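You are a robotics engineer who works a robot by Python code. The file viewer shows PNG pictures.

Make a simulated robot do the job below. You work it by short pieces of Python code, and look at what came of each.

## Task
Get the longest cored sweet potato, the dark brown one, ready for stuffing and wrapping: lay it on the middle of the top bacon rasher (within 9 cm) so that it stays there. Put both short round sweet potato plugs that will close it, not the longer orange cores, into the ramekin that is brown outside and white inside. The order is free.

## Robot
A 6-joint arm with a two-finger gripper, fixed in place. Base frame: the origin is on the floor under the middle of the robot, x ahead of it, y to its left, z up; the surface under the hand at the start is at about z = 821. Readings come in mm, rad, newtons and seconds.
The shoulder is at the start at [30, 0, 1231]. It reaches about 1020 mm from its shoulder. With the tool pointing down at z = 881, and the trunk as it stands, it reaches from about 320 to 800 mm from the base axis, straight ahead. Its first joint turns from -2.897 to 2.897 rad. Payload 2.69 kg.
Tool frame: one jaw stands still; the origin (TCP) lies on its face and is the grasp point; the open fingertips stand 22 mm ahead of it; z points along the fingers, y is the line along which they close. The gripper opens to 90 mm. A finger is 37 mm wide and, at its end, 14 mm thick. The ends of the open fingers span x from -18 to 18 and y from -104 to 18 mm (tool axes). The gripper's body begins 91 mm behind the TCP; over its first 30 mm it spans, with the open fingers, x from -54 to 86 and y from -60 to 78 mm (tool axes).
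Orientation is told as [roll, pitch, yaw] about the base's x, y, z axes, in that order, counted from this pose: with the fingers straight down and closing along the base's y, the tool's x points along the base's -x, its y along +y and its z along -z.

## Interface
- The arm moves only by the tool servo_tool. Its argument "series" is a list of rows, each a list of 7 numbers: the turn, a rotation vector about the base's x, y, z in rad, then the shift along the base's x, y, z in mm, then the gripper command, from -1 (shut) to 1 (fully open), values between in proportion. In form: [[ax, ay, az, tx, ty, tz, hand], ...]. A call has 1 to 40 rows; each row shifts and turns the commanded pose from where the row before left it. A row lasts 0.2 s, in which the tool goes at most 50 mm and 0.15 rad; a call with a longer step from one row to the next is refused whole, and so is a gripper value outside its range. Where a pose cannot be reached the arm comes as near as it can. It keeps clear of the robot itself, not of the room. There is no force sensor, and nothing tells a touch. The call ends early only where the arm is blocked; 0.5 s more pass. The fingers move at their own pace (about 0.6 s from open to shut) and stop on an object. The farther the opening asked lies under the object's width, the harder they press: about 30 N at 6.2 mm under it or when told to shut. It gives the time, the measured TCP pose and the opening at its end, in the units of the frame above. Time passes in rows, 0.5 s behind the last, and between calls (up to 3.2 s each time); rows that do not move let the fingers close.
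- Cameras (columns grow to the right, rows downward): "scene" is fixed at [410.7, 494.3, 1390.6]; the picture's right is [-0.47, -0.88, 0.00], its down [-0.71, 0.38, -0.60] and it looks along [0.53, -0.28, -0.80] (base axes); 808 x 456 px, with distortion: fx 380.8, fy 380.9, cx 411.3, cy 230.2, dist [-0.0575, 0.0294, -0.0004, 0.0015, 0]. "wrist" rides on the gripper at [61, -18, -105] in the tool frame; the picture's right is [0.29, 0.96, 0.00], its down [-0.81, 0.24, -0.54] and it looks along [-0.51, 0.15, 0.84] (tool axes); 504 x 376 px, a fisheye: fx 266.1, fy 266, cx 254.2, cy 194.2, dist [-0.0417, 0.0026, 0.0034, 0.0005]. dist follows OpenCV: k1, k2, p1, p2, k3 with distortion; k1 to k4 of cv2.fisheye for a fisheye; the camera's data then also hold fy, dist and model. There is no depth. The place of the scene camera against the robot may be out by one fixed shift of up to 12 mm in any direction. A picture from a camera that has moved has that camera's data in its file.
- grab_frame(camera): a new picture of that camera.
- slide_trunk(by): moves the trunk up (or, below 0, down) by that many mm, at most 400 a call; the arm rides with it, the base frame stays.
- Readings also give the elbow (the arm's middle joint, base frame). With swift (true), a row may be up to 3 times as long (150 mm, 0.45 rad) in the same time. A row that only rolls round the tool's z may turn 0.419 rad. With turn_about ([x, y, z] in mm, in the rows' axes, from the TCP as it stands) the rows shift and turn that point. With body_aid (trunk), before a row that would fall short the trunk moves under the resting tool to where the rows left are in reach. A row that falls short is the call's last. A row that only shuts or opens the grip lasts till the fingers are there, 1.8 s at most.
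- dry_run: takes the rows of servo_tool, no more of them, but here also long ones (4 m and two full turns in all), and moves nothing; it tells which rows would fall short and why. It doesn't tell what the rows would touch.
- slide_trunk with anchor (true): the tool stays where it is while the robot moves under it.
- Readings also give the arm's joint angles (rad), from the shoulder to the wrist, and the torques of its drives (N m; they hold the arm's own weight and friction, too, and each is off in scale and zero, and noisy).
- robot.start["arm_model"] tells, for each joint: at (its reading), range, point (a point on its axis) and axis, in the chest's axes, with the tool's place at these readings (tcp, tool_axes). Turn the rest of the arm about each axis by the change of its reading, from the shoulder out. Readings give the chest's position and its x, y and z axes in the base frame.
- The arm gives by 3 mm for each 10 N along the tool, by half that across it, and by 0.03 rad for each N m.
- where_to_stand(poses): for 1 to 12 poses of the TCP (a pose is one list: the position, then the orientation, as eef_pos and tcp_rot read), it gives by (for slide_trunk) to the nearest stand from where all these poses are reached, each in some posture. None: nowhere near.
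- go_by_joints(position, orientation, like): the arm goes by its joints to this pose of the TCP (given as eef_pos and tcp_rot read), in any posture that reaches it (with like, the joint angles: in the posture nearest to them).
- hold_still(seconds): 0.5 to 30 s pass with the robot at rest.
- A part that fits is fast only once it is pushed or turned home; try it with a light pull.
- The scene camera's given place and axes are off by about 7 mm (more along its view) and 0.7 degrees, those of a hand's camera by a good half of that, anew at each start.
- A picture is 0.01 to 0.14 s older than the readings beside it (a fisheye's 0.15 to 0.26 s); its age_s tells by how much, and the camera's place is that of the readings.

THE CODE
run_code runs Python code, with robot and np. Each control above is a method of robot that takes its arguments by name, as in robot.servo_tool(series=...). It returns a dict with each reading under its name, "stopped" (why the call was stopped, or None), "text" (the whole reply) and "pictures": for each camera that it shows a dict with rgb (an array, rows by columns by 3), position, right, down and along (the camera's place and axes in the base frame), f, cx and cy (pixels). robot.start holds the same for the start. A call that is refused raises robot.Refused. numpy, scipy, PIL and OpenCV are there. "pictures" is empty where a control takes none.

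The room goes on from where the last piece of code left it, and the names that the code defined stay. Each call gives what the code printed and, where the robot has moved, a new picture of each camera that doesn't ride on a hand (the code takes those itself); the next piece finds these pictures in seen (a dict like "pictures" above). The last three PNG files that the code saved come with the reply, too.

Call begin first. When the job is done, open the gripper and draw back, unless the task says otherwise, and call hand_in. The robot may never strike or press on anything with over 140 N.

Request:
begin()

```text
The code runs in /workdir/runs/start0.
time: 0.0
eef_pos: [520.6, 267.7, 1168.8]
tcp_rot: [-0.003, 0.002, -0.001]
width: 89.9
joint angles: [-0.501, 0.466, 0.0, 1.667, 0.0, 1.007, 0.501]
joint torques: [1.52, -22.9, -0.16, -7.22, -0.08, -0.33, 0.03]
elbow: [222.5, 103.6, 1575.7]
trunk travel left (down, up): [-300.0, 240.0]
chest position: [3.8, 1.0, 1231.2]
chest axes: [[1.0, 0.0, -0.0028], [0.0, 1.0, -0.0013], [0.0028, 0.0013, 1.0]]
at 0 s; pictures: scene
```

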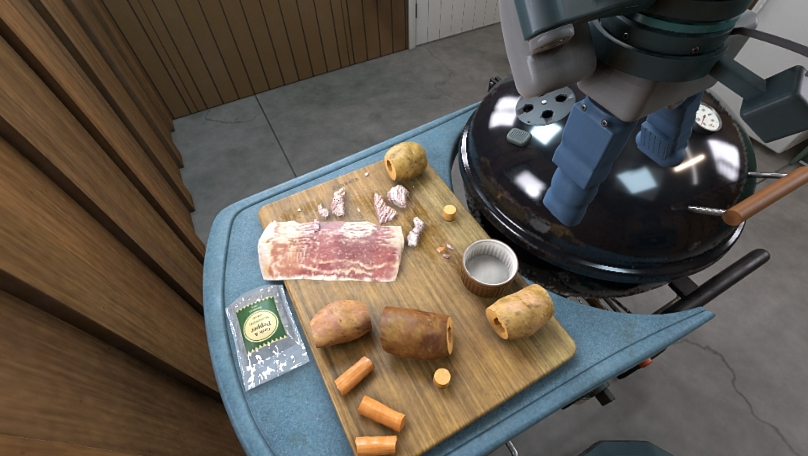

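```python
import json
from PIL import Image
print({k:v for k,v in robot.start.items() if k not in('pictures',)})
p=robot.start['pictures']['scene']
print({k:v for k,v in p.items() if k!='rgb'})
r=robot.grab_frame(camera='wrist')
print(r.keys()); print(r['text'])
w=r['pictures']['wrist']
print({k:v for k,v in w.items() if k!='rgb'})
Image.fromarray(w['rgb']).resize((1008,752),Image.LANCZOS).save('w.png')
Image.fromarray(p['rgb']).crop((200,110,620,456)).resize((1260,1038),Image.LANCZOS).save('s.png')
```

```text
{'stopped': None, 'text': 'time: 0.0\neef_pos: [520.6, 267.7, 1168.8]\ntcp_rot: [-0.003, 0.002, -0.001]\nwidth: 89.9\njoint angles: [-0.501, 0.466, 0.0, 1.667, 0.0, 1.007, 0.501]\njoint torques: [1.52, -22.9, -0.16, -7.22, -0.08, -0.33, 0.03]\nelbow: [222.5, 103.6, 1575.7]\ntrunk travel left (down, up): [-300.0, 240.0]\nchest position: [3.8, 1.0, 1231.2]\nchest axes: [[1.0, 0.0, -0.0028], [0.0, 1.0, -0.0013], [0.0028, 0.0013, 1.0]]', 'time': 0.0, 'eef_pos': [520.6, 267.7, 1168.8], 'tcp_rot': [-0.003, 0.002, -0.001], 'width': 89.9, 'joint angles': [-0.501, 0.466, 0.0, 1.667, 0.0, 1.007, 0.501], 'joint torques': [1.52, -22.9, -0.16, -7.22, -0.08, -0.33, 0.03], 'elbow': [222.5, 103.6, 1575.7], 'trunk travel left (down, up)': [-300.0, 240.0], 'chest position': [3.8, 1.0, 1231.2], 'chest axes': [[1.0, 0.0, -0.0028], [0.0, 1.0, -0.0013], [0.0028, 0.0013, 1.0]], 'arm_model': {'at': [-0.50091, 0.46583, 0.0, 1.66714, -0.00087, 1.00705, 0.50143], 'range': [[-2.86234, 2.86234], [-1.46608, 2.05949], [0.0, 0.0], [0.03491, 2.56563], [-2.86234, 2.86234], [-2.00713, 2.00713], [-3.00197, 3.00197]], 'point': [[27.1, -1.4, -172.4], [26.6, -1.6, 0.7], [74.2, 24.5, 109.6], [216.4, 102.4, 346.0], [323.9, 161.3, 316.0], [513.2, 264.9, 181.0], [513.5, 265.0, 111.0]], 'axis': [[0.0028, 0.0013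, -1.0], [-0.4802, 0.8772, -0.0002], [0.0, 0.0, 0.0], [-0.4802, 0.8772, -0.0002], [0.7437, 0.407, -0.5304], [-0.4806, 0.8769, -0.0009], [0.0046, 0.0015, -1.0]], 'slides': [False, False, False, False, False, False, False], 'tcp': [514.3, 265.3, -57.0], 'tool_axes': [[-1.0, 0.0, -0.0046], [0.0, 1.0, 0.0015], [0.0046, 0.0015, -1.0]]}}
{'position': array([ 410.7,  494.3, 1390.6]), 'right': array([-0.4677, -0.8839,  0.    ]), 'down': array([-0.7102,  0.3758, -0.5954]), 'along': array([ 0.5262, -0.2784, -0.8035]), 'f': 380.8, 'cx': 411.3, 'cy': 230.2, 'fy': 380.9, 'dist': array([-0.0575,  0.0294, -0.0004,  0.0015,  0.    ]), 'model': 'radial', 'age_s': 0.066}
dict_keys(['stopped', 'text', 'taken', 'pictures'])
taken
{'position': array([ 459.8,  250.2, 1275.6]), 'right': array([-0.2887,  0.9574, -0.0014]), 'down': array([0.8091, 0.2448, 0.5342]), 'along': array([ 0.5117,  0.1532, -0.8454]), 'f': 266.1, 'cx': 254.2, 'cy': 194.2, 'fy': 266.0, 'dist': array([-0.0417,  0.0026,  0.0034,  0.0005]), 'model': 'fisheye', 'age_s': 0.239}
at 3 s; pictures: w.png, s.png
```

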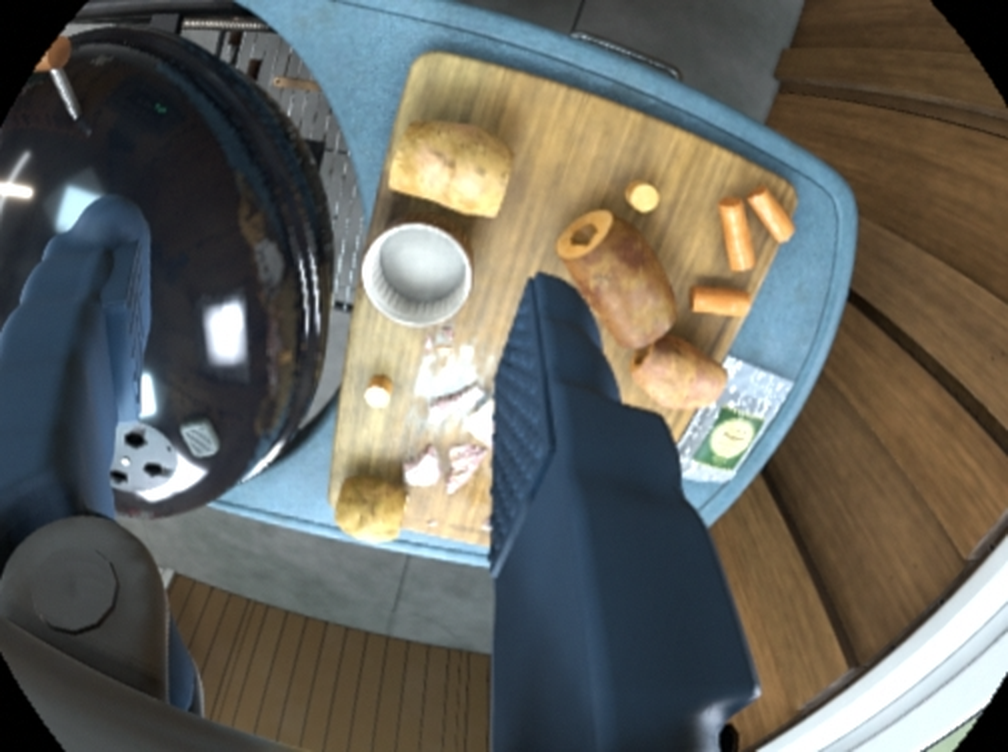

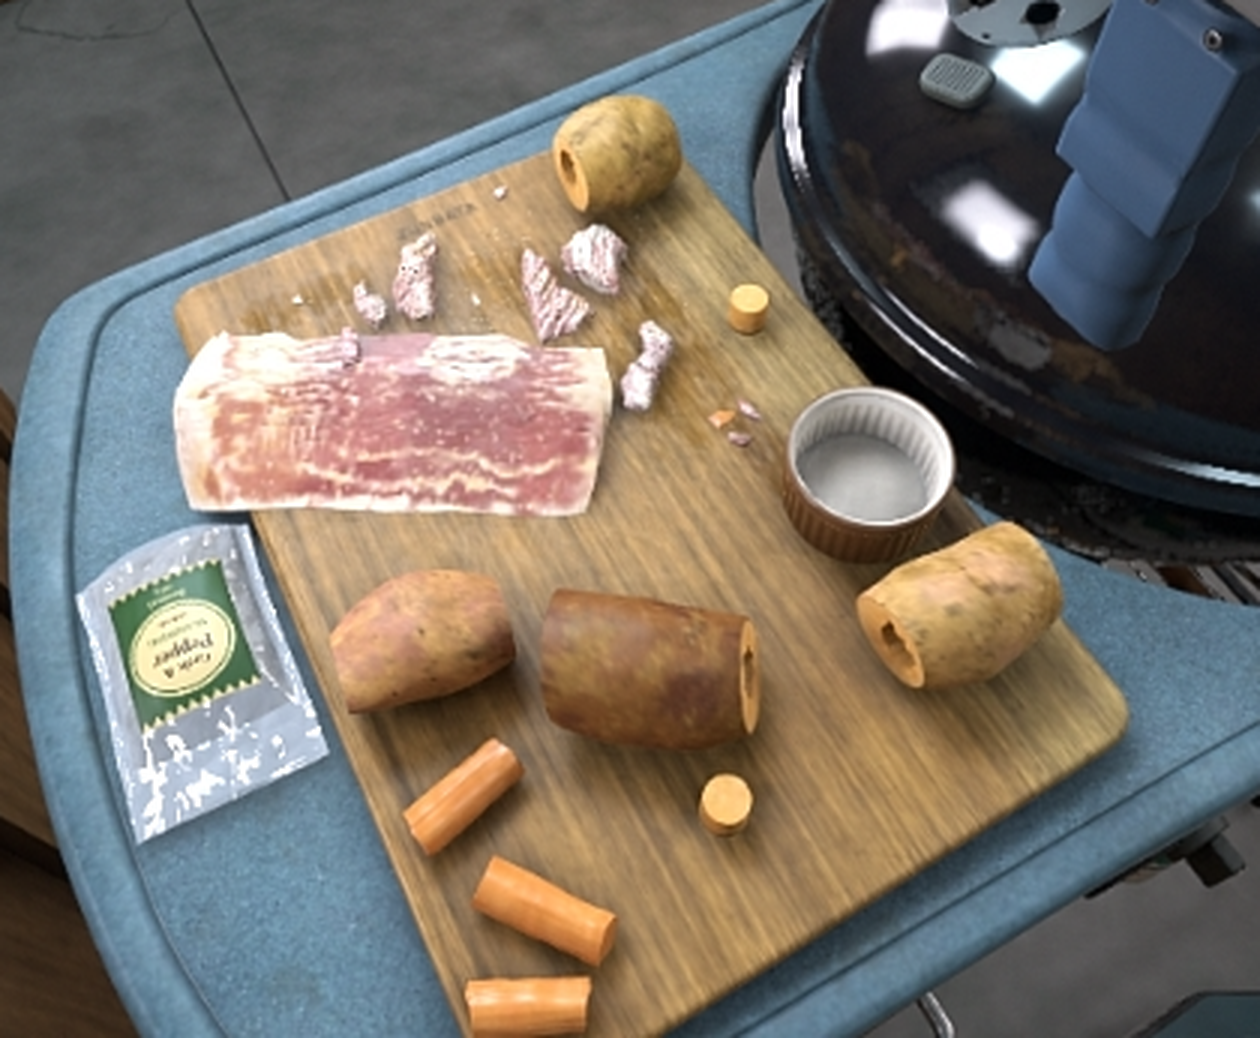

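```python
import cv2
from scipy.spatial.transform import Rotation as Rot
np.set_printoptions(precision=3,suppress=True)
def Kof(c): return np.array([[c['f'],0,c['cx']],[0,c['fy'],c['cy']],[0,0,1.]])
def Rof(c): return np.array([c['right'],c['down'],c['along']]).T
def ray(c,u,v):
    pt=np.array([[[u,v]]],float)
    if c['model']=='fisheye': n=cv2.fisheye.undistortPoints(pt,Kof(c),np.array(c['dist'],float))[0,0]
    else: n=cv2.undistortPoints(pt,Kof(c),np.array(c['dist'],float))[0,0]
    d=Rof(c)@np.array([n[0],n[1],1.]); return np.array(c['position'],float),d/np.linalg.norm(d)
def onz(c,u,v,z):
    o,d=ray(c,u,v); return o+d*(z-o[2])/d[2]
def proj(c,P):
    P=np.atleast_2d(np.array(P,float)); q=(P-c['position'])@Rof(c)
    if c['model']=='fisheye': return cv2.fisheye.projectPoints(q.reshape(-1,1,3),np.zeros(3),np.zeros(3),Kof(c),np.array(c['dist'],float))[0].reshape(-1,2)
    return cv2.projectPoints(q,np.zeros(3),np.zeros(3),Kof(c),np.array(c['dist'],float))[0].reshape(-1,2)
def tri(obs):
    A=np.zeros((3,3));b=np.zeros(3);rs=[ray(*o) for o in obs]
    for o,d in rs:
        M=np.eye(3)-np.outer(d,d);A+=M;b+=M@o
    P=np.linalg.solve(A,b)
    return P,[round(float(np.linalg.norm(np.cross(P-o,d))),1) for o,d in rs]
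S0=p;W0=w
def sc(x,y): return (S0,200+(x+.5)/3-.5,110+(y+.5)/3-.5)
def wc(x,y,c=W0): return (c,(x+.5)/2-.5,(y+.5)/2-.5)
for n,a,b in [('plugA',(726,797),(644,197)),('plugB',(749,298),(377,397)),('ram',(872,457),(417,275)),('hole',(749,672),(583,235)),('corner',(1128,718),(420,57)),('core1',(463,795),(721,301)),('core2',(543,908),(736,234)),('core3',(528,1003),(771,215))]:
    print(n,tri([sc(*a),wc(*b)]), onz(*sc(*a),835), onz(*wc(*b),835))
for n,a in dict(b1=(222,337),b2=(605,350),b3=(588,514),b4=(190,508),mid=(395,425)).items(): print(n,onz(*sc(*a),825))
```

```text
plugA (array([516.631, 384.073, 842.033]), [8.7, 8.7]) [526.853 384.037 835.   ] [508.802 384.128 835.   ]
plugB (array([800.201, 201.391, 805.595]), [3.9, 3.9]) [785.031 214.735 835.   ] [774.468 204.958 835.   ]
ram (array([640.21 , 218.641, 842.937]), [7.0, 7.0]) [651.283 213.844 835.   ] [635.83  217.738 835.   ]
hole (array([563.924, 344.745, 846.154]), [7.5, 7.5]) [574.911 342.221 835.   ] [558.871 345.736 835.   ]
corner (array([457.426, 171.471, 811.116]), [10.8, 10.8]) [465.202 188.527 835.   ] [447.845 172.122 835.   ]
core1 (array([579.109, 493.796, 837.82 ]), [5.7, 5.7]) [585.927 494.345 835.   ] [574.007 493.868 835.   ]
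core2 (array([515.453, 480.906, 834.847]), [7.4, 7.4]) [522.852 482.095 835.   ] [508.137 478.875 835.   ]
core3 (array([483.464, 503.013, 841.476]), [6.7, 6.7]) [491.085 504.379 835.   ] [477.136 504.966 835.   ]
b1 [920.147 519.883 825.   ]
b2 [797.708 310.548 825.   ]
b3 [699.316 371.416 825.   ]
b4 [807.868 570.29  825.   ]
mid [806.329 446.187 825.   ]
at 3 s; pictures: none, as the robot has not moved
```

```python
R0=np.diag([-1.,1,-1])
def Rt(rpy): return Rot.from_euler('xyz',rpy).as_matrix()@R0
def rpy_of(R): return Rot.from_matrix(R@R0.T).as_euler('xyz')
st=dict(robot.start); hand=1.0
def pose(): return np.array(st['eef_pos'],float),Rt(st['tcp_rot'])
def rows_to(P,R,h,step=30,ang=0.1,frm=None):
    p0,r0=frm if frm is not None else pose()
    d=np.array(P,float)-p0; rv=Rot.from_matrix(R@r0.T).as_rotvec()
    n=int(max(1,np.ceil(np.linalg.norm(d)/step),np.ceil(np.linalg.norm(rv)/ang)))
    return [list(map(float,[*(rv/n),*(d/n),h]))]*n
def brief(r): print('t',r['time'],'pos',r['eef_pos'],'rot',r['tcp_rot'],'w',r['width'],'q',r['joint angles'],'stop',r['stopped'])
def servo(rows):
    global st
    for i in range(0,len(rows),40):
        r=robot.servo_tool(series=rows[i:i+40]); st=r
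        if r['stopped']: print('STOPPED',r['text']); break
    return r
def move(P,R=None,h=None,step=30,ang=0.1,v=True):
    global hand
    if R is None: R=pose()[1]
    if h is not None: hand=h
    r=servo(rows_to(P,R,hand,step,ang))
    if v: brief(r)
    return r
views=[]
def look(name='w.png',keep=True,s=2):
    c=robot.grab_frame(camera='wrist')['pictures']['wrist']
    c=dict(c);c['tp'],c['tR']=pose()
    if keep: views.append(c)
    if name: Image.fromarray(c['rgb']).resize((504*s,376*s),Image.LANCZOS).save(name)
    return c
W0=dict(W0);W0['tp'],W0['tR']=pose();views.append(W0)
print(robot.dry_run(series=rows_to([540,400,1040],Rt([0,0,0]),1))['text'])
r=move([540,400,1040],Rt([0,0,0]));print(r['text']);print(r['pictures'].keys())
look('w1.png')
move([620,440,1040],Rt([0,0,0.6]))
look('w2.png')
```

```text
every row is in reach
t 9.8 pos [538.3, 400.3, 1041.8] rot [-0.001, 0.001, -0.001] w 89.9 q [-0.665, 0.813, 0.0, 1.421, 0.0, 0.904, 0.665] stop None
time: 9.8
eef_pos: [538.3, 400.3, 1041.8]
tcp_rot: [-0.001, 0.001, -0.001]
width: 89.9
joint angles: [-0.665, 0.813, 0.0, 1.421, 0.0, 0.904, 0.665]
joint torques: [1.15, -28.06, 0.94, -6.93, -0.23, -0.29, 0.04]
elbow: [283.0, 198.2, 1479.7]
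joints allow a turn about the tool's z of: [2.269, -3.665]
trunk travel left (down, up): [-300.0, 240.0]
chest position: [2.7, 2.9, 1231.3]
chest axes: [[1.0, 0.0, -0.0031], [0.0, 1.0, -0.0021], [0.0031, 0.0021, 1.0]]
dict_keys([])
t 12.8 pos [619.6, 439.4, 1038.2] rot [0.005, -0.005, 0.6] w 89.9 q [-0.639, 1.052, 0.0, 0.937, 0.005, 1.143, 0.033] stop None
at 13 s; pictures: scene, w1.png, w2.png
```

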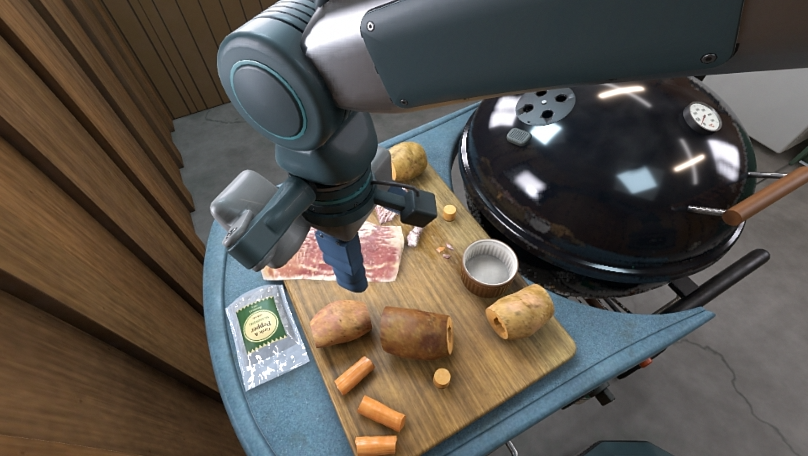

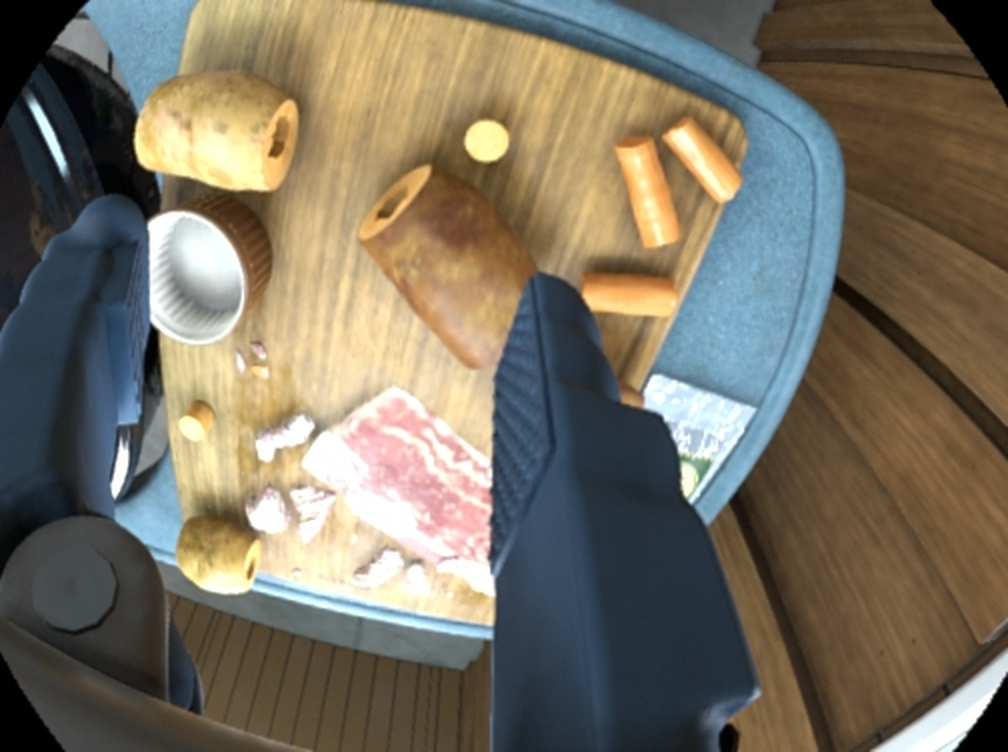

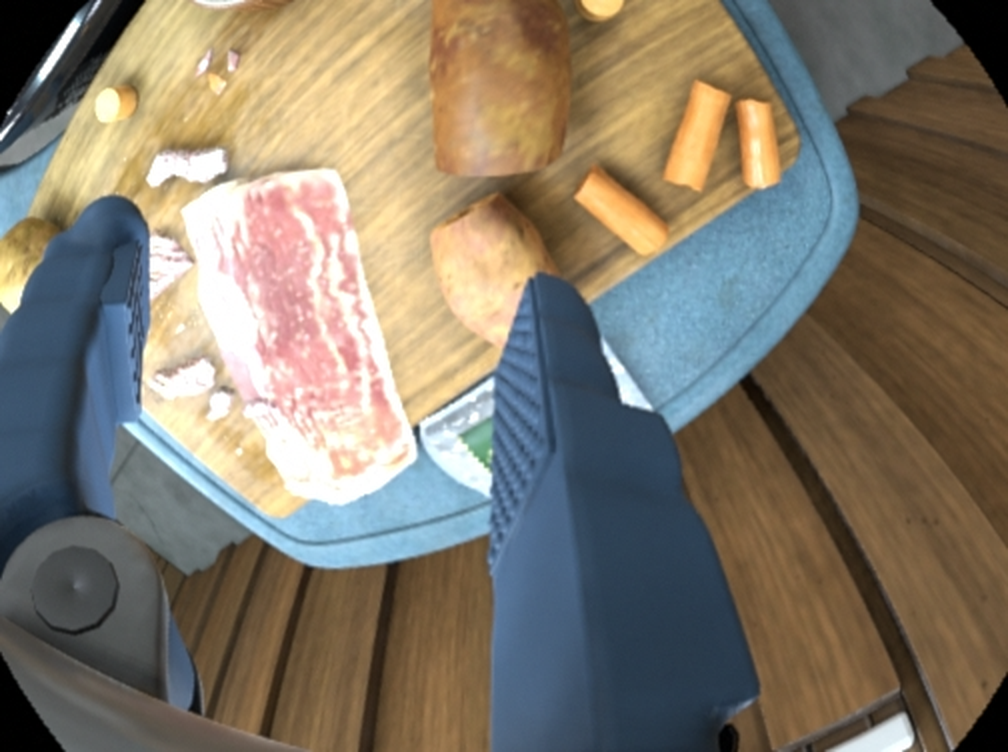

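```python
move([540,370,1000],Rt([0,0,0.95]))
look('w1.png')
move([640,330,1020],Rt([0,0,0.2]))
look('w2.png')
move([700,280,1020],Rt([0,-0.15,-0.3]))
look('w3.png')
```

```text
t 17.8 pos [542.2, 369.4, 1002.7] rot [-0.005, -0.002, 0.956] w 89.9 q [-0.627, 0.84, 0.0, 1.494, -0.005, 0.803, -0.325] stop None
t 21.0 pos [638.6, 331.1, 1018.7] rot [0.003, 0.006, 0.195] w 89.9 q [-0.496, 0.955, 0.0, 1.199, 0.007, 0.988, 0.297] stop None
t 23.7 pos [700.4, 279.6, 1020.4] rot [-0.001, -0.155, -0.298] w 89.9 q [-0.429, 0.972, 0.0, 1.171, -0.134, 0.885, 0.808] stop None
at 24 s; pictures: scene, w1.png, w2.png, w3.png
```

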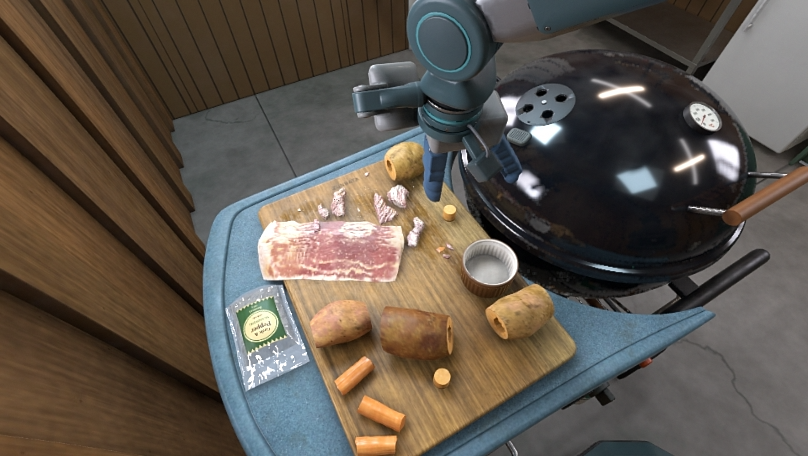

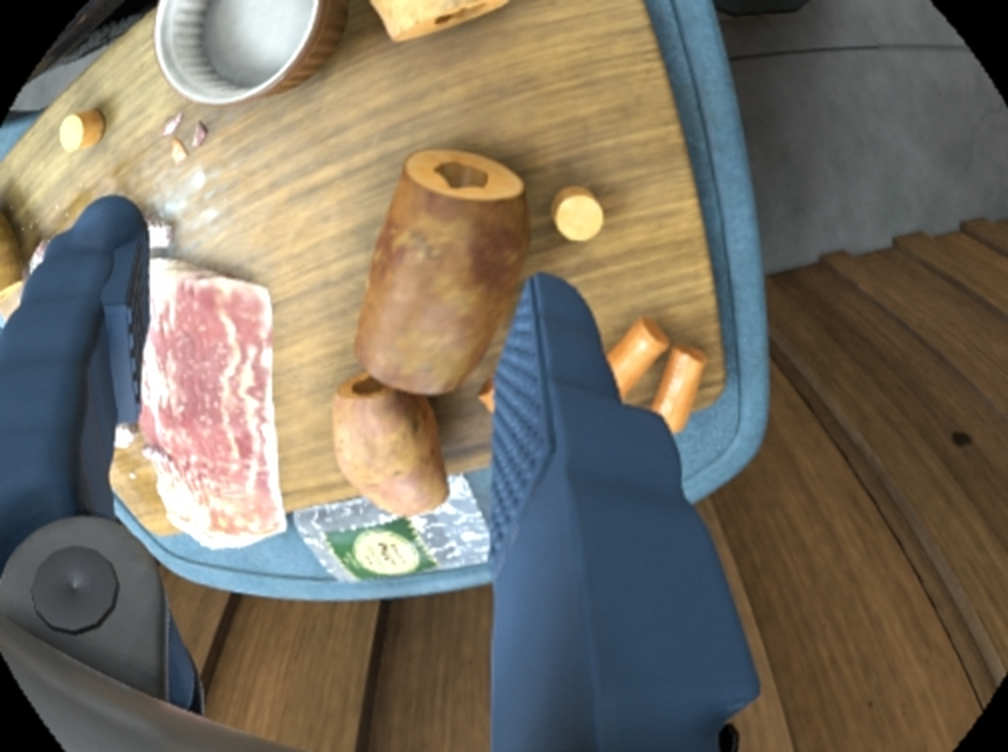

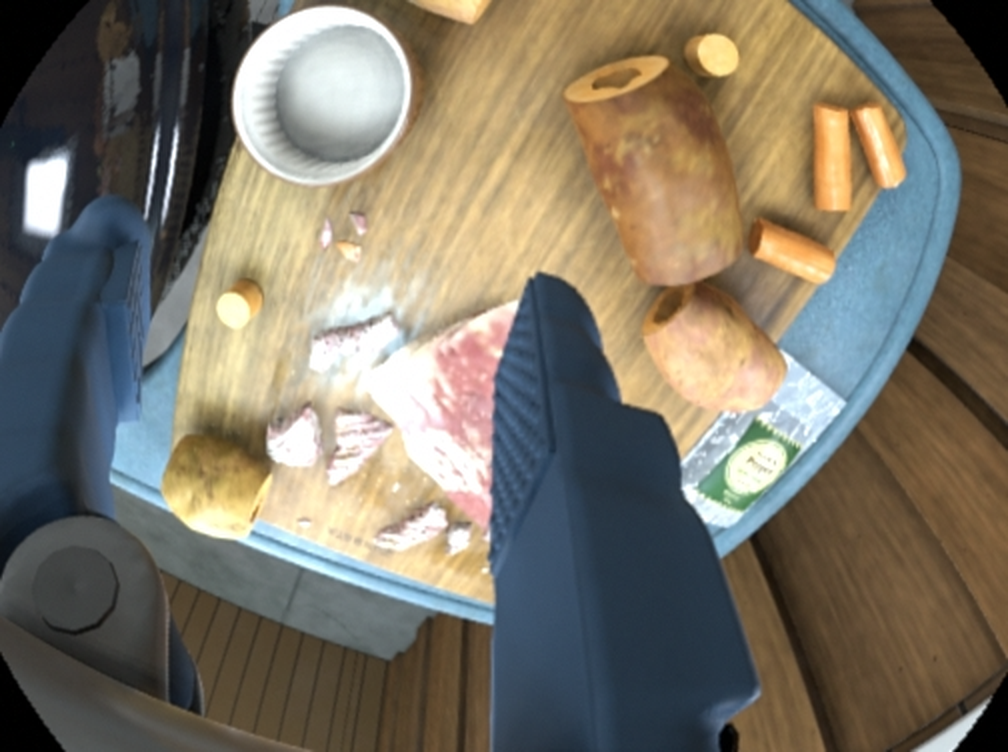

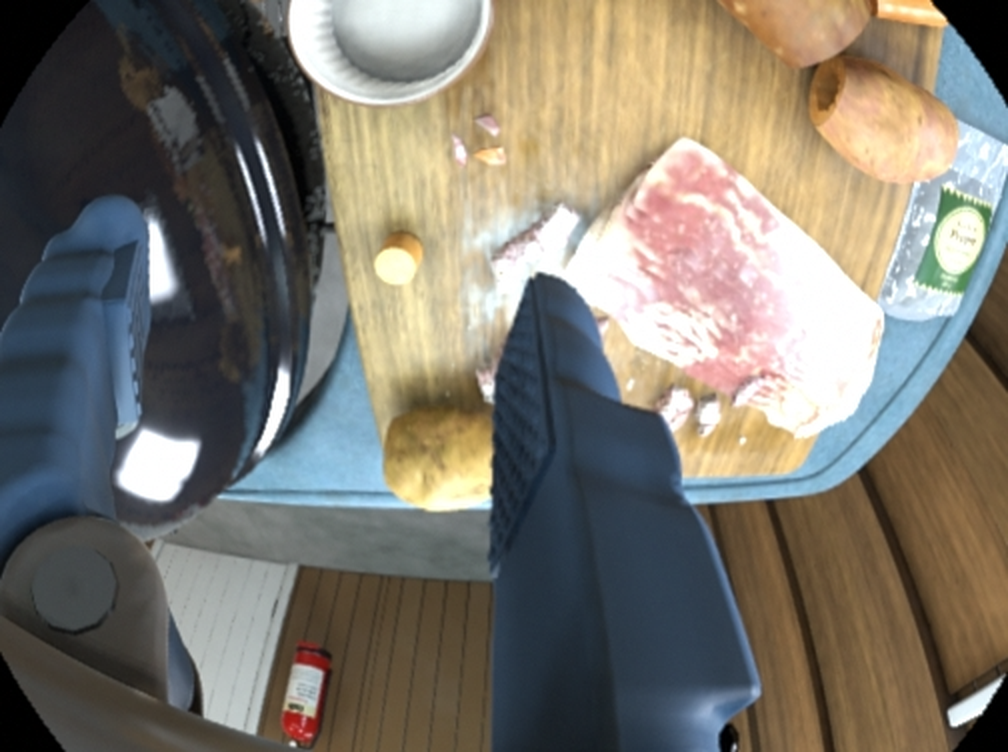

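```python
from scipy.optimize import least_squares
X0,X1,Y0,Y1=400,980,100,640
def ortho(c,z=821,res=0.6,box=None):
    x0,x1,y0,y1=box or (X0,X1,Y0,Y1)
    xs=np.arange(x1,x0,-res);ys=np.arange(y1,y0,-res)
    X,Y=np.meshgrid(xs,ys,indexing='ij')
    P=np.stack([X,Y,np.full_like(X,z,dtype=float)],-1).reshape(-1,3)
    uv=proj(c,P).reshape(*X.shape,2).astype(np.float32)
    front=(((P-c['position'])@np.array(c['along']))>1).reshape(X.shape)
    uv[~front]=-10
    return cv2.remap(c['rgb'],uv[...,0],uv[...,1],cv2.INTER_CUBIC),uv
gm=np.full((376,504),255,np.uint8)
cv2.fillPoly(gm,[np.array([[262,132],[285,134],[318,195],[340,200],[390,340],[390,376],[238,376],[240,180]]),np.array([[0,155],[25,105],[55,92],[80,100],[78,215],[62,255],[110,350],[250,376],[0,376]])],0)
sift=cv2.SIFT_create(contrastThreshold=0.01)
cams=views+[S0]
feat=[]
for c in cams:
    im,uv=ortho(c)
    m=cv2.remap(gm if c['model']=='fisheye' else np.full(c['rgb'].shape[:2],255,np.uint8),uv[...,0],uv[...,1],cv2.INTER_NEAREST)
    m=cv2.erode(m,np.ones((9,9),np.uint8))
    k,d=sift.detectAndCompute(cv2.cvtColor(im,cv2.COLOR_RGB2GRAY),m)
    pts=np.array([q.pt for q in k],np.float32)
    px=np.stack([cv2.remap(uv[...,i],pts[:,0][None],pts[:,1][None],cv2.INTER_LINEAR)[0] for i in (0,1)],-1)
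    feat.append((pts,d,px))
M=[]
for i in range(len(cams)):
    for j in range(i+1,len(cams)):
        ms=cv2.BFMatcher().knnMatch(feat[i][1],feat[j][1],k=2)
        g=[(i,j,*feat[i][2][a.queryIdx],*feat[j][2][a.trainIdx]) for a,b in ms if a.distance<0.72*b.distance and np.linalg.norm(feat[i][0][a.queryIdx]-feat[j][0][a.trainIdx])<50]
        print(i,j,len(g),end=' | '); M+=g
M=np.array(M)
def norm(c,uv):
    pt=np.array(uv,float).reshape(-1,1,2)
    f=cv2.fisheye.undistortPoints if c['model']=='fisheye' else cv2.undistortPoints
    n=f(pt,Kof(c),np.array(c['dist'],float))[:,0]
    d=np.c_[n,np.ones(len(n))];return d/np.linalg.norm(d,axis=1)[:,None]
I=M[:,0].astype(int);J=M[:,1].astype(int)
DA=np.array([norm(cams[i],m[2:4])[0] for i,m in zip(I,M)]);DB=np.array([norm(cams[j],m[4:6])[0] for j,m in zip(J,M)])
def corr(c,x,e=np.zeros(6)):
    c2=dict(c)
    if c['model']=='fisheye':
        R=Rot.from_rotvec(e[3:]).as_matrix()@Rof(c)@Rot.from_rotvec(x[3:6]).as_matrix(); pos=c['position']+c['tR']@x[:3]+e[:3]
    else:
        R=Rof(c)@Rot.from_rotvec(x[9:12]).as_matrix(); pos=c['position']+x[6:9]
    c2['position']=pos;c2['right'],c2['down'],c2['along']=R.T
    return c2
nv=len(views)
def allc(x): return [corr(c,x,x[12+6*k:18+6*k] if k<nv else np.zeros(6)) for k,c in enumerate(cams)]
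def geo(x):
    cs=allc(x);O=np.array([c['position'] for c in cs]);Rs=np.array([Rof(c) for c in cs])
    a=np.einsum('nij,nj->ni',Rs[I],DA);b=np.einsum('nij,nj->ni',Rs[J],DB)
    n=np.cross(a,b);nn=np.linalg.norm(n,axis=1);t=O[J]-O[I]
    dist=(t*n).sum(1)/nn
    sa=(np.cross(t,b)*n).sum(1)/nn**2;sb=(np.cross(t,a)*n).sum(1)/nn**2
    P=(O[I]+a*sa[:,None]+O[J]+b*sb[:,None])/2
    return dist/np.hypot(sa,sb)*266,P,O,a,b
def res(x):
    e,P,*_=geo(x)
    e=e/0.4; e=np.sign(e)*np.sqrt(np.log1p(e**2))
    pr=np.r_[x[:3]/2.5,x[3:6]/0.005,x[6:9]/8,x[9:12]/0.008,(x[12:].reshape(-1,6)/[.5,.5,.5,.002,.002,.002]).ravel()]
    return np.r_[e,pr]
sol=least_squares(res,np.zeros(12+6*nv),x_scale=np.r_[[1]*3,[.003]*3,[1]*3,[.003]*3,([1]*3+[.003]*3)*nv])
xc=sol.x;print('\n',xc[:12],'\n',xc[12:].reshape(-1,6))
e,P,*_=geo(xc);print(np.median(abs(e)),np.median(abs(geo(xc*0)[0])))
ok=abs(e)<0.7
print(np.histogram(P[ok,2],bins=np.arange(790,900,3)))
```

```text
0 1 114 | 0 2 23 | 0 3 98 | 0 4 82 | 0 5 18 | 0 6 58 | 1 2 329 | 1 3 252 | 1 4 167 | 1 5 57 | 1 6 395 | 2 3 403 | 2 4 250 | 2 5 254 | 2 6 418 | 3 4 235 | 3 5 193 | 3 6 283 | 4 5 308 | 4 6 210 | 5 6 181 | 
 [-3.18   1.615 -0.515 -0.001  0.007 -0.003 -9.324 -7.889 15.353 -0.006
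  0.007  0.012] 
 [[ 0.183  0.244  0.024  0.001 -0.001 -0.001]
 [ 0.086  0.19  -0.448  0.002 -0.002 -0.001]
 [-0.243  0.424 -0.113 -0.001  0.001  0.001]
 [-0.123 -0.457  0.524  0.    -0.002  0.002]
 [ 0.782  0.126  0.325 -0.001  0.002 -0.   ]
 [-0.648 -0.495 -0.371  0.     0.001  0.   ]]
0.10442403178916543 1.1742109414849184
(array([   1,    0,    1,    2,    2,    1,    0,    2,    2,    4,   45,
        177,   37,   19,   17,   55,  205, 1690,  569,  229,  220,  414,
        144,   25,   18,   14,    6,   12,    9,   10,    9,   26,   28,
         32,   26,   20]), array([790, 793, 796, 799, 802, 805, 808, 811, 814, 817, 820, 823, 826,
       829, 832, 835, 838, 841, 844, 847, 850, 853, 856, 859, 862, 865,
       868, 871, 874, 877, 880, 883, 886, 889, 892, 895, 898]))
at 24 s; pictures: none, as the robot has not moved
```

```python
CS=allc(xc);SC=CS[-1]
for lo,hi in[(838,846),(819,828)]:
    s=ok&(P[:,2]>lo)&(P[:,2]<hi)
    A=np.c_[P[s,0]-650,P[s,1]-350,np.ones(s.sum())]
    print(least_squares(lambda k:A@k-P[s,2],[0,0,lo],loss='cauchy',f_scale=.5).x)
def s2(x,y): return (SC,200+(x+.5)/3-.5,110+(y+.5)/3-.5)
def w2(k,x,y): return wc(x,y,CS[k])
print('A',tri([s2(726,797),w2(0,644,197),w2(1,487,141),w2(3,578,217),w2(4,718,55)]))
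print('B',tri([s2(749,298),w2(0,377,397),w2(1,192,427),w2(2,108,106),w2(3,73,133),w2(4,234,310),w2(5,395,266)]))
print('hole',tri([s2(749,672),w2(0,583,235),w2(1,393,201),w2(3,462,176),w2(4,616,79)]))
from PIL import ImageDraw
def og(c,z,box,res,name=None,gs=50):
    im,_=ortho(c,z,res,box);im=Image.fromarray(im);d=ImageDraw.Draw(im)
    x0,x1,y0,y1=box
    for x in range(int(np.ceil(x0/gs)*gs),int(x1)+1,gs):
        d.line([(0,(x1-x)/res),(im.width,(x1-x)/res)],fill=(0,255,255));d.text((2,(x1-x)/res+1),str(x),fill=(0,0,255))
    for y in range(int(np.ceil(y0/gs)*gs),int(y1)+1,gs):
        d.line([((y1-y)/res,0),((y1-y)/res,im.height)],fill=(0,255,255));d.text(((y1-y)/res+2,2),str(y),fill=(0,0,255))
    if name: im.save(name)
    return im
og(SC,850,(420,960,100,620),0.5,'o1.png')
og(CS[3],875,(480,720,280,540),0.3,'o2.png',20)
og(CS[4],890,(560,720,140,300),0.25,'o3.png',20)
s=ok&(P[:,2]>846)&(P[:,2]<865)&(P[:,0]>680)
import collections
gd=collections.defaultdict(list)
for q in P[s]: gd[(int(q[0]//25*25),int(q[1]//25*25))].append(q[2])
print({k:round(float(np.median(v)),1) for k,v in sorted(gd.items()) if len(v)>4})
```

```text
[  0.001  -0.001 842.97 ]
[  0.003  -0.003 825.002]
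A (array([509.498, 380.193, 864.261]), [0.7, 0.8, 0.5, 0.3, 0.4])
B (array([758.053, 213.032, 863.248]), [0.8, 0.8, 0.5, 0.3, 0.8, 0.2, 0.4])
hole (array([553.04 , 342.188, 875.027]), [0.5, 0.6, 1.1, 0.8, 0.4])
{(675, 225): 846.6, (675, 250): 847.1, (675, 350): 846.7, (700, 250): 846.2, (700, 325): 853.9, (700, 350): 852.5, (700, 375): 847.9, (700, 400): 847.3, (725, 200): 849.1, (725, 300): 848.3, (725, 325): 856.0, (725, 350): 855.6, (725, 375): 852.8, (725, 400): 850.1, (725, 425): 847.4, (750, 350): 855.7, (750, 375): 854.9, (750, 400): 854.4, (750, 425): 852.6, (750, 450): 849.7, (750, 475): 847.4, (775, 375): 855.2, (775, 400): 855.1, (775, 425): 854.5, (775, 450): 853.4, (775, 475): 851.2, (800, 300): 849.3, (800, 425): 855.0, (800, 450): 854.6, (800, 475): 854.8, (825, 200): 848.2, (825, 300): 852.3, (825, 375): 848.1, (825, 450): 854.0, (825, 475): 854.8, (825, 500): 855.1, (850, 375): 850.8}
at 24 s; pictures: o1.png, o2.png, o3.png
```

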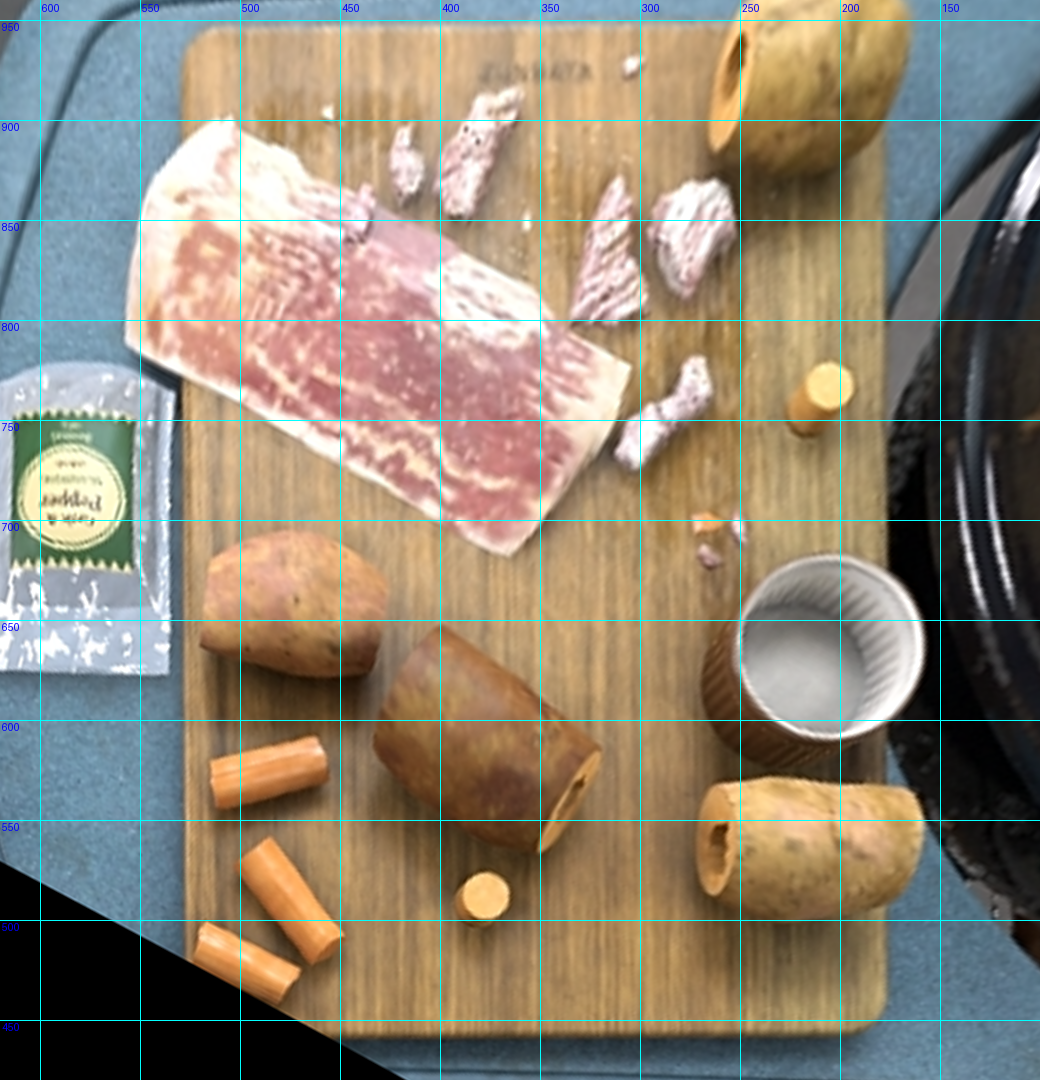

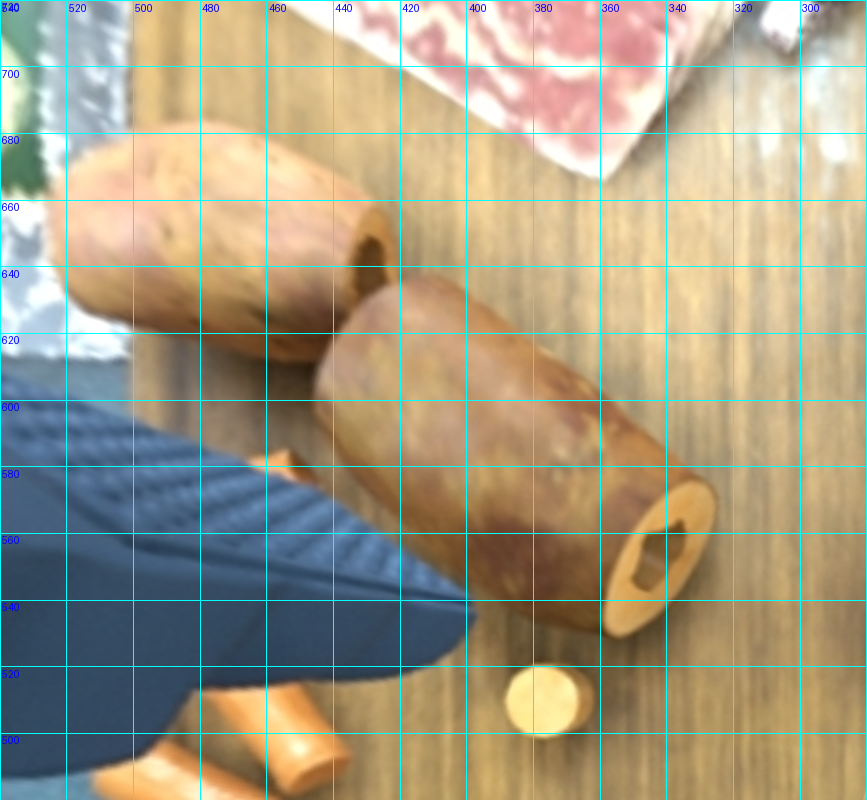

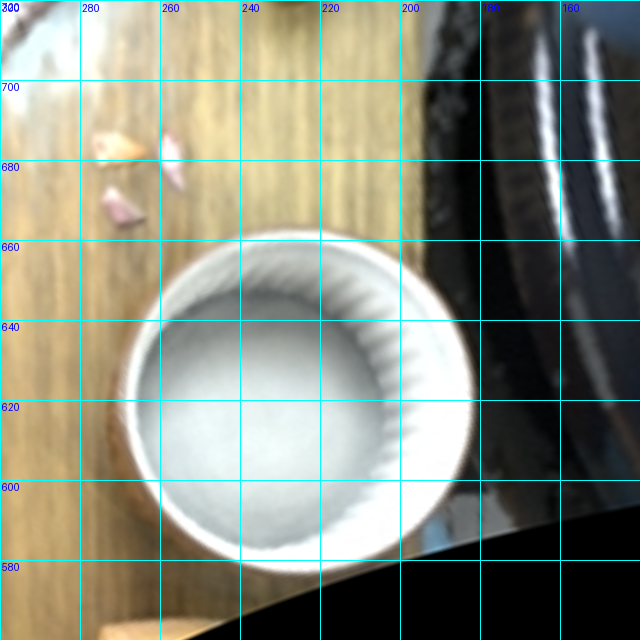

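```python
move([570,350,1060],Rot.from_euler('z',-0.6).as_matrix()@Rt([0,0.3,0]))
jaw=[]
for h in (1,0.6,-0.5,-1):
    r=servo([[0,0,0,0,0,0,h]]*3);brief(r)
    c=look(None,keep=False);s=robot.grab_frame(camera='scene')['pictures']['scene'];jaw.append((c,s,r['width']))
hand=-1
im=Image.new('RGB',(1008,752))
for k,(c,s,_) in enumerate(jaw): im.paste(Image.fromarray(c['rgb']),(504*(k%2),376*(k//2)))
im.save('j1.png')
u,v=proj(SC,pose()[0])[0];print(u,v)
im=Image.new('RGB',(1320,1200))
for k,(c,s,_) in enumerate(jaw): im.paste(Image.fromarray(s['rgb']).crop((int(u)-80,int(v)-160,int(u)+140,int(v)+40)).resize((660,600),Image.LANCZOS),(660*(k%2),600*(k//2)))
im.save('j2.png')
```

```text
t 29.1 pos [569.1, 350.9, 1061.3] rot [-0.001, 0.295, -0.603] w 89.9 q [-0.482, 0.864, 0.0, 1.288, 0.286, 1.145, 0.942] stop None
t 29.9 pos [569.3, 350.5, 1061.1] rot [-0.001, 0.299, -0.602] w 89.9 q [-0.48, 0.866, 0.0, 1.288, 0.288, 1.145, 0.941] stop None
t 31.7 pos [569.8, 350.7, 1058.9] rot [-0.002, 0.299, -0.602] w 71.9 q [-0.482, 0.866, 0.0, 1.288, 0.286, 1.145, 0.941] stop None
t 33.8 pos [569.4, 350.1, 1061.4] rot [0.003, 0.299, -0.598] w 22.5 q [-0.48, 0.862, 0.0, 1.293, 0.291, 1.141, 0.935] stop None
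t 35.3 pos [569.6, 350.2, 1061.3] rot [0.003, 0.3, -0.601] w 0.2 q [-0.48, 0.864, 0.0, 1.29, 0.291, 1.143, 0.937] stop None
448.31126216746446 259.83972571809073
at 36 s; pictures: scene, j1.png, j2.png
```

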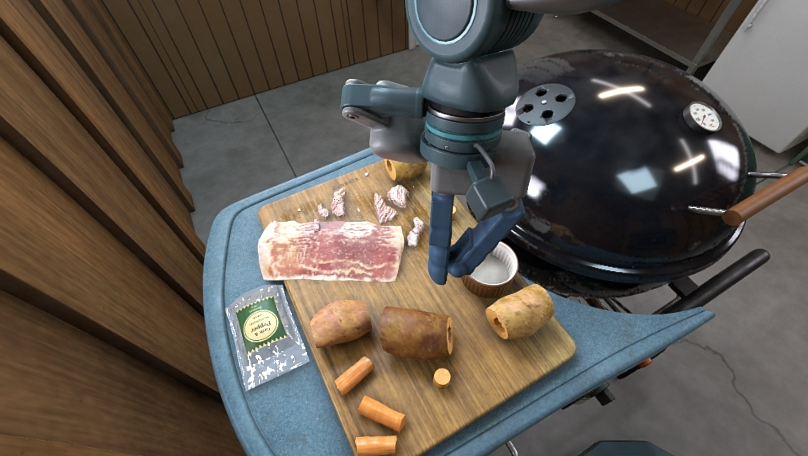

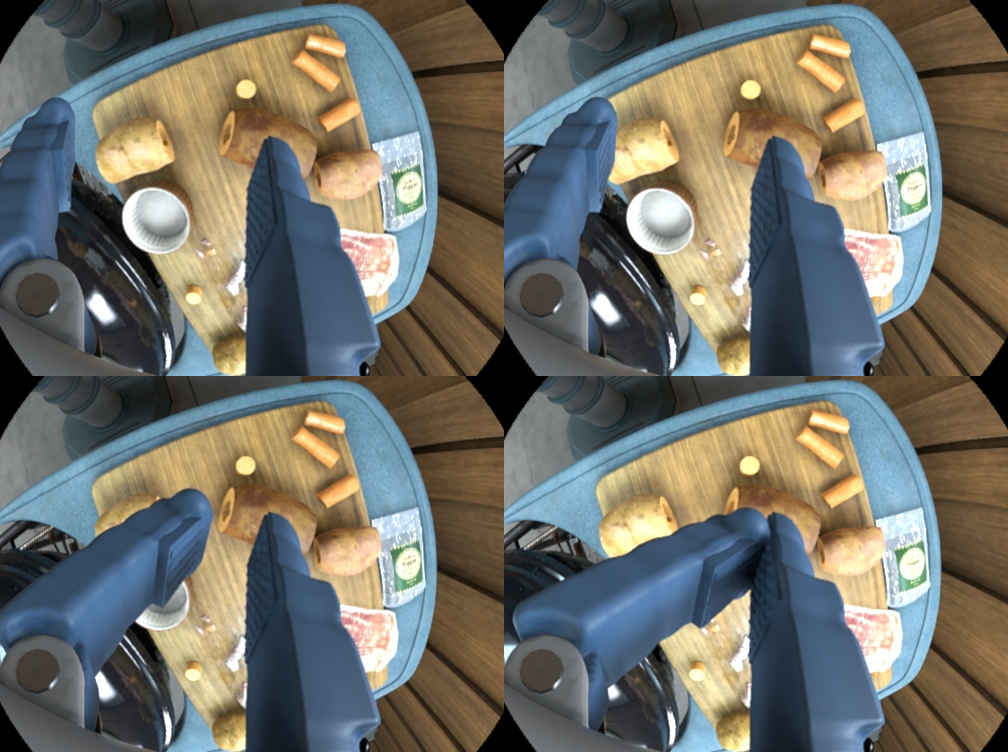

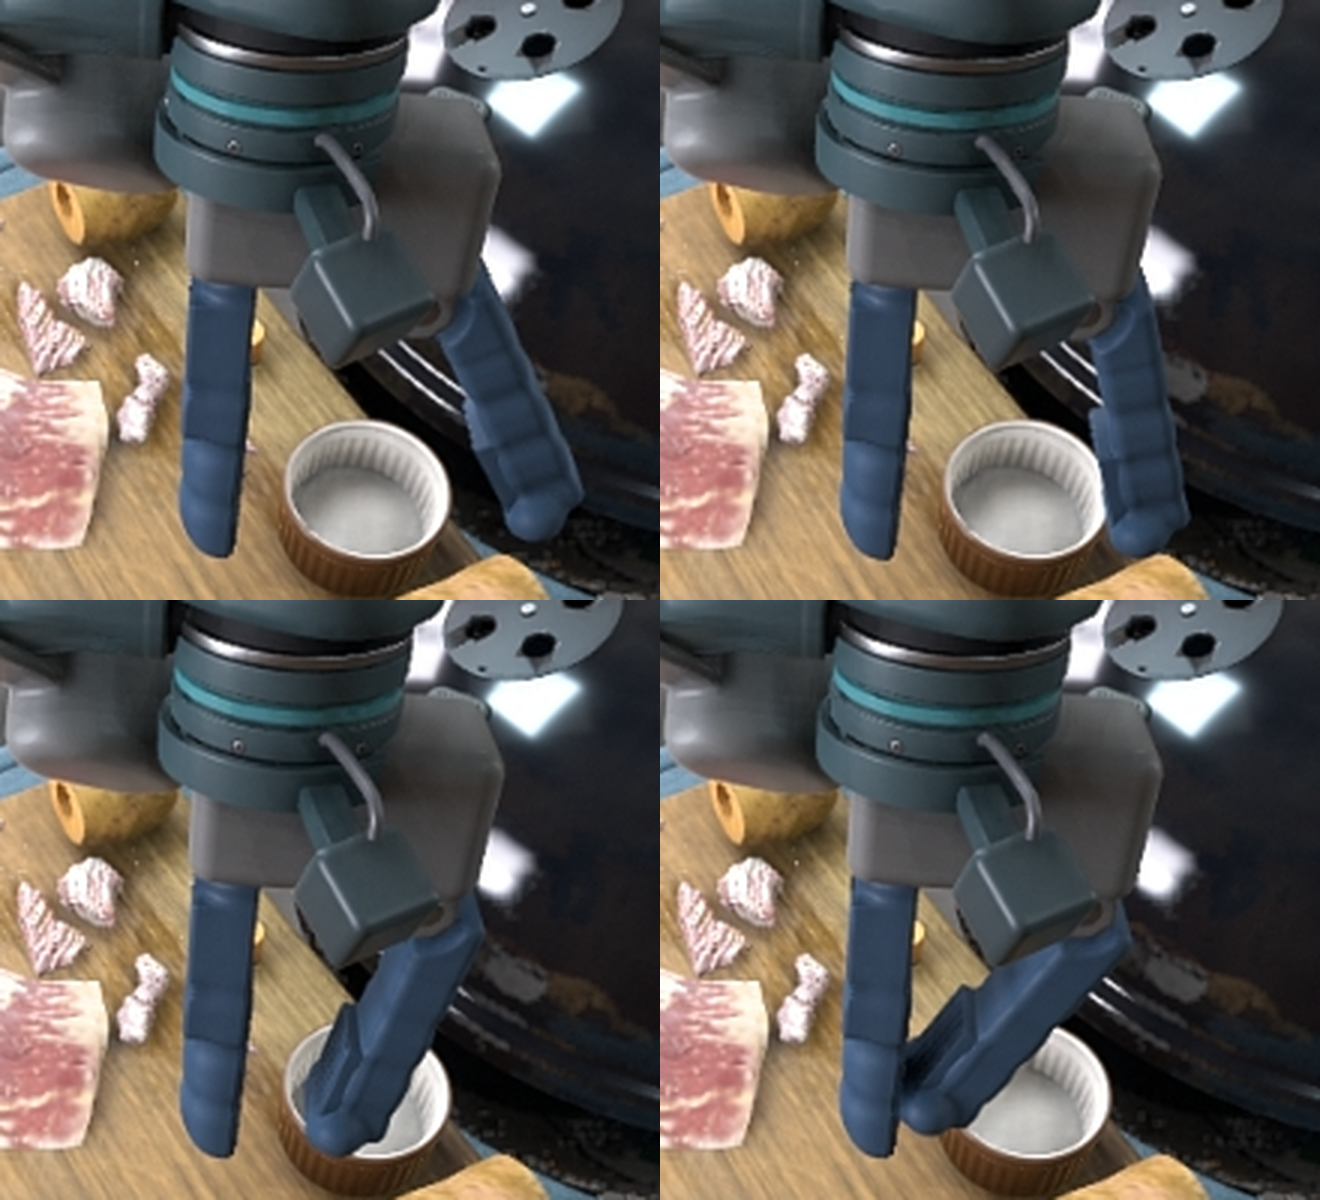

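```python
def tool_on_x(c,u,v,cw,x):
    o,d=ray(c,u,v);o=cw['tR'].T@(o-cw['tp']);d=cw['tR'].T@d
    return o+d*(x-o[0])/d[0]
for (c,s,wd),a,b,t,f in zip(jaw,[(535,517),(478,530),(335,527),(270,512)],[(55,112),(93,113),(193,132),(246,152)],[(535,542),(478,556),(330,554),(268,535)],[(222,558),(222,560),(222,558),(222,557)]):
    cc=corr(c,xc);f3=lambda a:(SC,368+(a[0]+.5)/3-.5,99+(a[1]+.5)/3-.5)
    Pp,e=tri([f3(a),(cc,*b)]);print(wd,c['tR'].T@(Pp-c['tp']),e,'tip',tool_on_x(*f3(t),c,0),'fixed',tool_on_x(*f3(f),c,0))
cc=corr(jaw[0][0],xc);CS.append(cc);views.append(jaw[0][0])
# plane sweep heights
def sweep(cs,box,zs,res=1.0,win=13):
    best=[]
    for z in zs:
        ims=[];ms=[]
        for c in cs:
            im,uv=ortho(c,z,res,box);g=cv2.cvtColor(im,cv2.COLOR_RGB2GRAY).astype(np.float32)
            g=cv2.GaussianBlur(g,(0,0),0.9)-cv2.GaussianBlur(g,(0,0),4)
            m=cv2.remap(gm if c['model']=='fisheye' else np.full(c['rgb'].shape[:2],255,np.uint8),uv[...,0],uv[...,1],cv2.INTER_NEAREST)
            ims.append(g);ms.append(cv2.erode(m,np.ones((win,win),np.uint8))>0)
        S=0;N=0;B=lambda a:cv2.blur(a,(win,win))
        for i in range(len(cs)):
            for j in range(i+1,len(cs)):
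                m=ms[i]&ms[j];S=S+m*B(ims[i]*ims[j])/np.sqrt(B(ims[i]**2)*B(ims[j]**2)+.5);N=N+m
        best.append(S/np.maximum(N,1))
    best=np.array(best);return np.array(zs)[best.argmax(0)],best.max(0)
box=(660,920,280,580)
H,Q=sweep([CS[k] for k in (1,2,3,4,5,6)],box,np.arange(838,866,.5))
def hm(H,Q,lo,hi,th=.35):
    im=cv2.applyColorMap(np.clip((H-lo)/(hi-lo)*255,0,255).astype(np.uint8),cv2.COLORMAP_TURBO)[...,::-1].copy();im[Q<th]=0;return im
a=cv2.resize(hm(H,Q,840,860),None,fx=2.5,fy=2.5,interpolation=cv2.INTER_NEAREST)
b=np.array(og(SC,853,box,.4))
Image.fromarray(np.hstack([a,b[:a.shape[0],:a.shape[1]]])).save('h1.png')
ax=np.array([np.cos(1.06),np.sin(1.06)]);nx=np.array([ax[1],-ax[0]])
for s in range(-100,101,25):
    print(s,[float(H[int(920-q[0]),int(580-q[1])]) for q in [np.array([785,430])+ax*s+nx*t for t in range(-60,61,10)]])
box2=(500,680,300,470)
H2,Q2=sweep([CS[k] for k in (1,2,3,4,6,7)],box2,np.arange(838,925,1.),win=11)
a=cv2.resize(hm(H2,Q2,840,920,.3),None,fx=4,fy=4,interpolation=cv2.INTER_NEAREST)
b=np.array(og(CS[1],878,box2,.25,gs=20))
Image.fromarray(np.hstack([a,b[:a.shape[0],:a.shape[1]]])).save('h2.png')
```

```text
89.9 [ 15.093 -97.797  -9.683] [0.1, 0.1] tip [   0.    -106.489   15.523] fixed [ 0.     4.165 36.834]
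71.9 [ 15.763 -80.725  -3.028] [0.4, 0.4] tip [  0.    -88.843  23.655] fixed [ 0.     3.634 36.779]
22.5 [ 15.236 -31.325   2.968] [0.9, 0.9] tip [  0.    -34.978  30.588] fixed [ 0.     4.325 37.411]
0.2 [15.214 -7.848 -2.287] [2.0, 2.0] tip [  0.    -11.658  23.697] fixed [ 0.     4.133 36.939]
-100 [844.5, 845.5, 850.0, 852.0, 854.5, 856.5, 856.0, 854.0, 845.0, 858.0, 856.0, 845.0, 844.5]
-75 [845.5, 846.0, 849.5, 851.5, 854.5, 855.0, 855.5, 856.0, 855.5, 851.5, 850.0, 847.0, 847.0]
-50 [844.5, 846.0, 849.0, 851.0, 853.0, 854.0, 855.0, 855.0, 854.5, 851.5, 847.0, 854.5, 846.5]
-25 [844.5, 844.5, 847.5, 850.0, 854.5, 856.5, 855.5, 855.0, 855.0, 855.5, 844.0, 857.0, 848.0]
0 [844.5, 845.0, 853.5, 853.5, 851.0, 855.0, 855.0, 855.0, 855.0, 851.5, 844.0, 849.0, 849.0]
25 [845.0, 844.5, 843.5, 852.5, 853.0, 851.5, 853.5, 854.5, 855.5, 854.5, 855.5, 851.0, 846.0]
50 [845.0, 846.0, 841.5, 847.0, 853.5, 856.0, 856.0, 855.5, 854.0, 854.0, 852.5, 851.0, 846.0]
75 [847.0, 845.0, 848.5, 851.0, 853.5, 853.0, 855.5, 856.0, 854.0, 855.0, 849.0, 848.5, 846.5]
100 [838.0, 838.0, 838.5, 849.5, 853.5, 855.0, 855.5, 857.0, 854.5, 854.0, 851.0, 849.5, 843.0]
at 36 s; pictures: h1.png, h2.png
```

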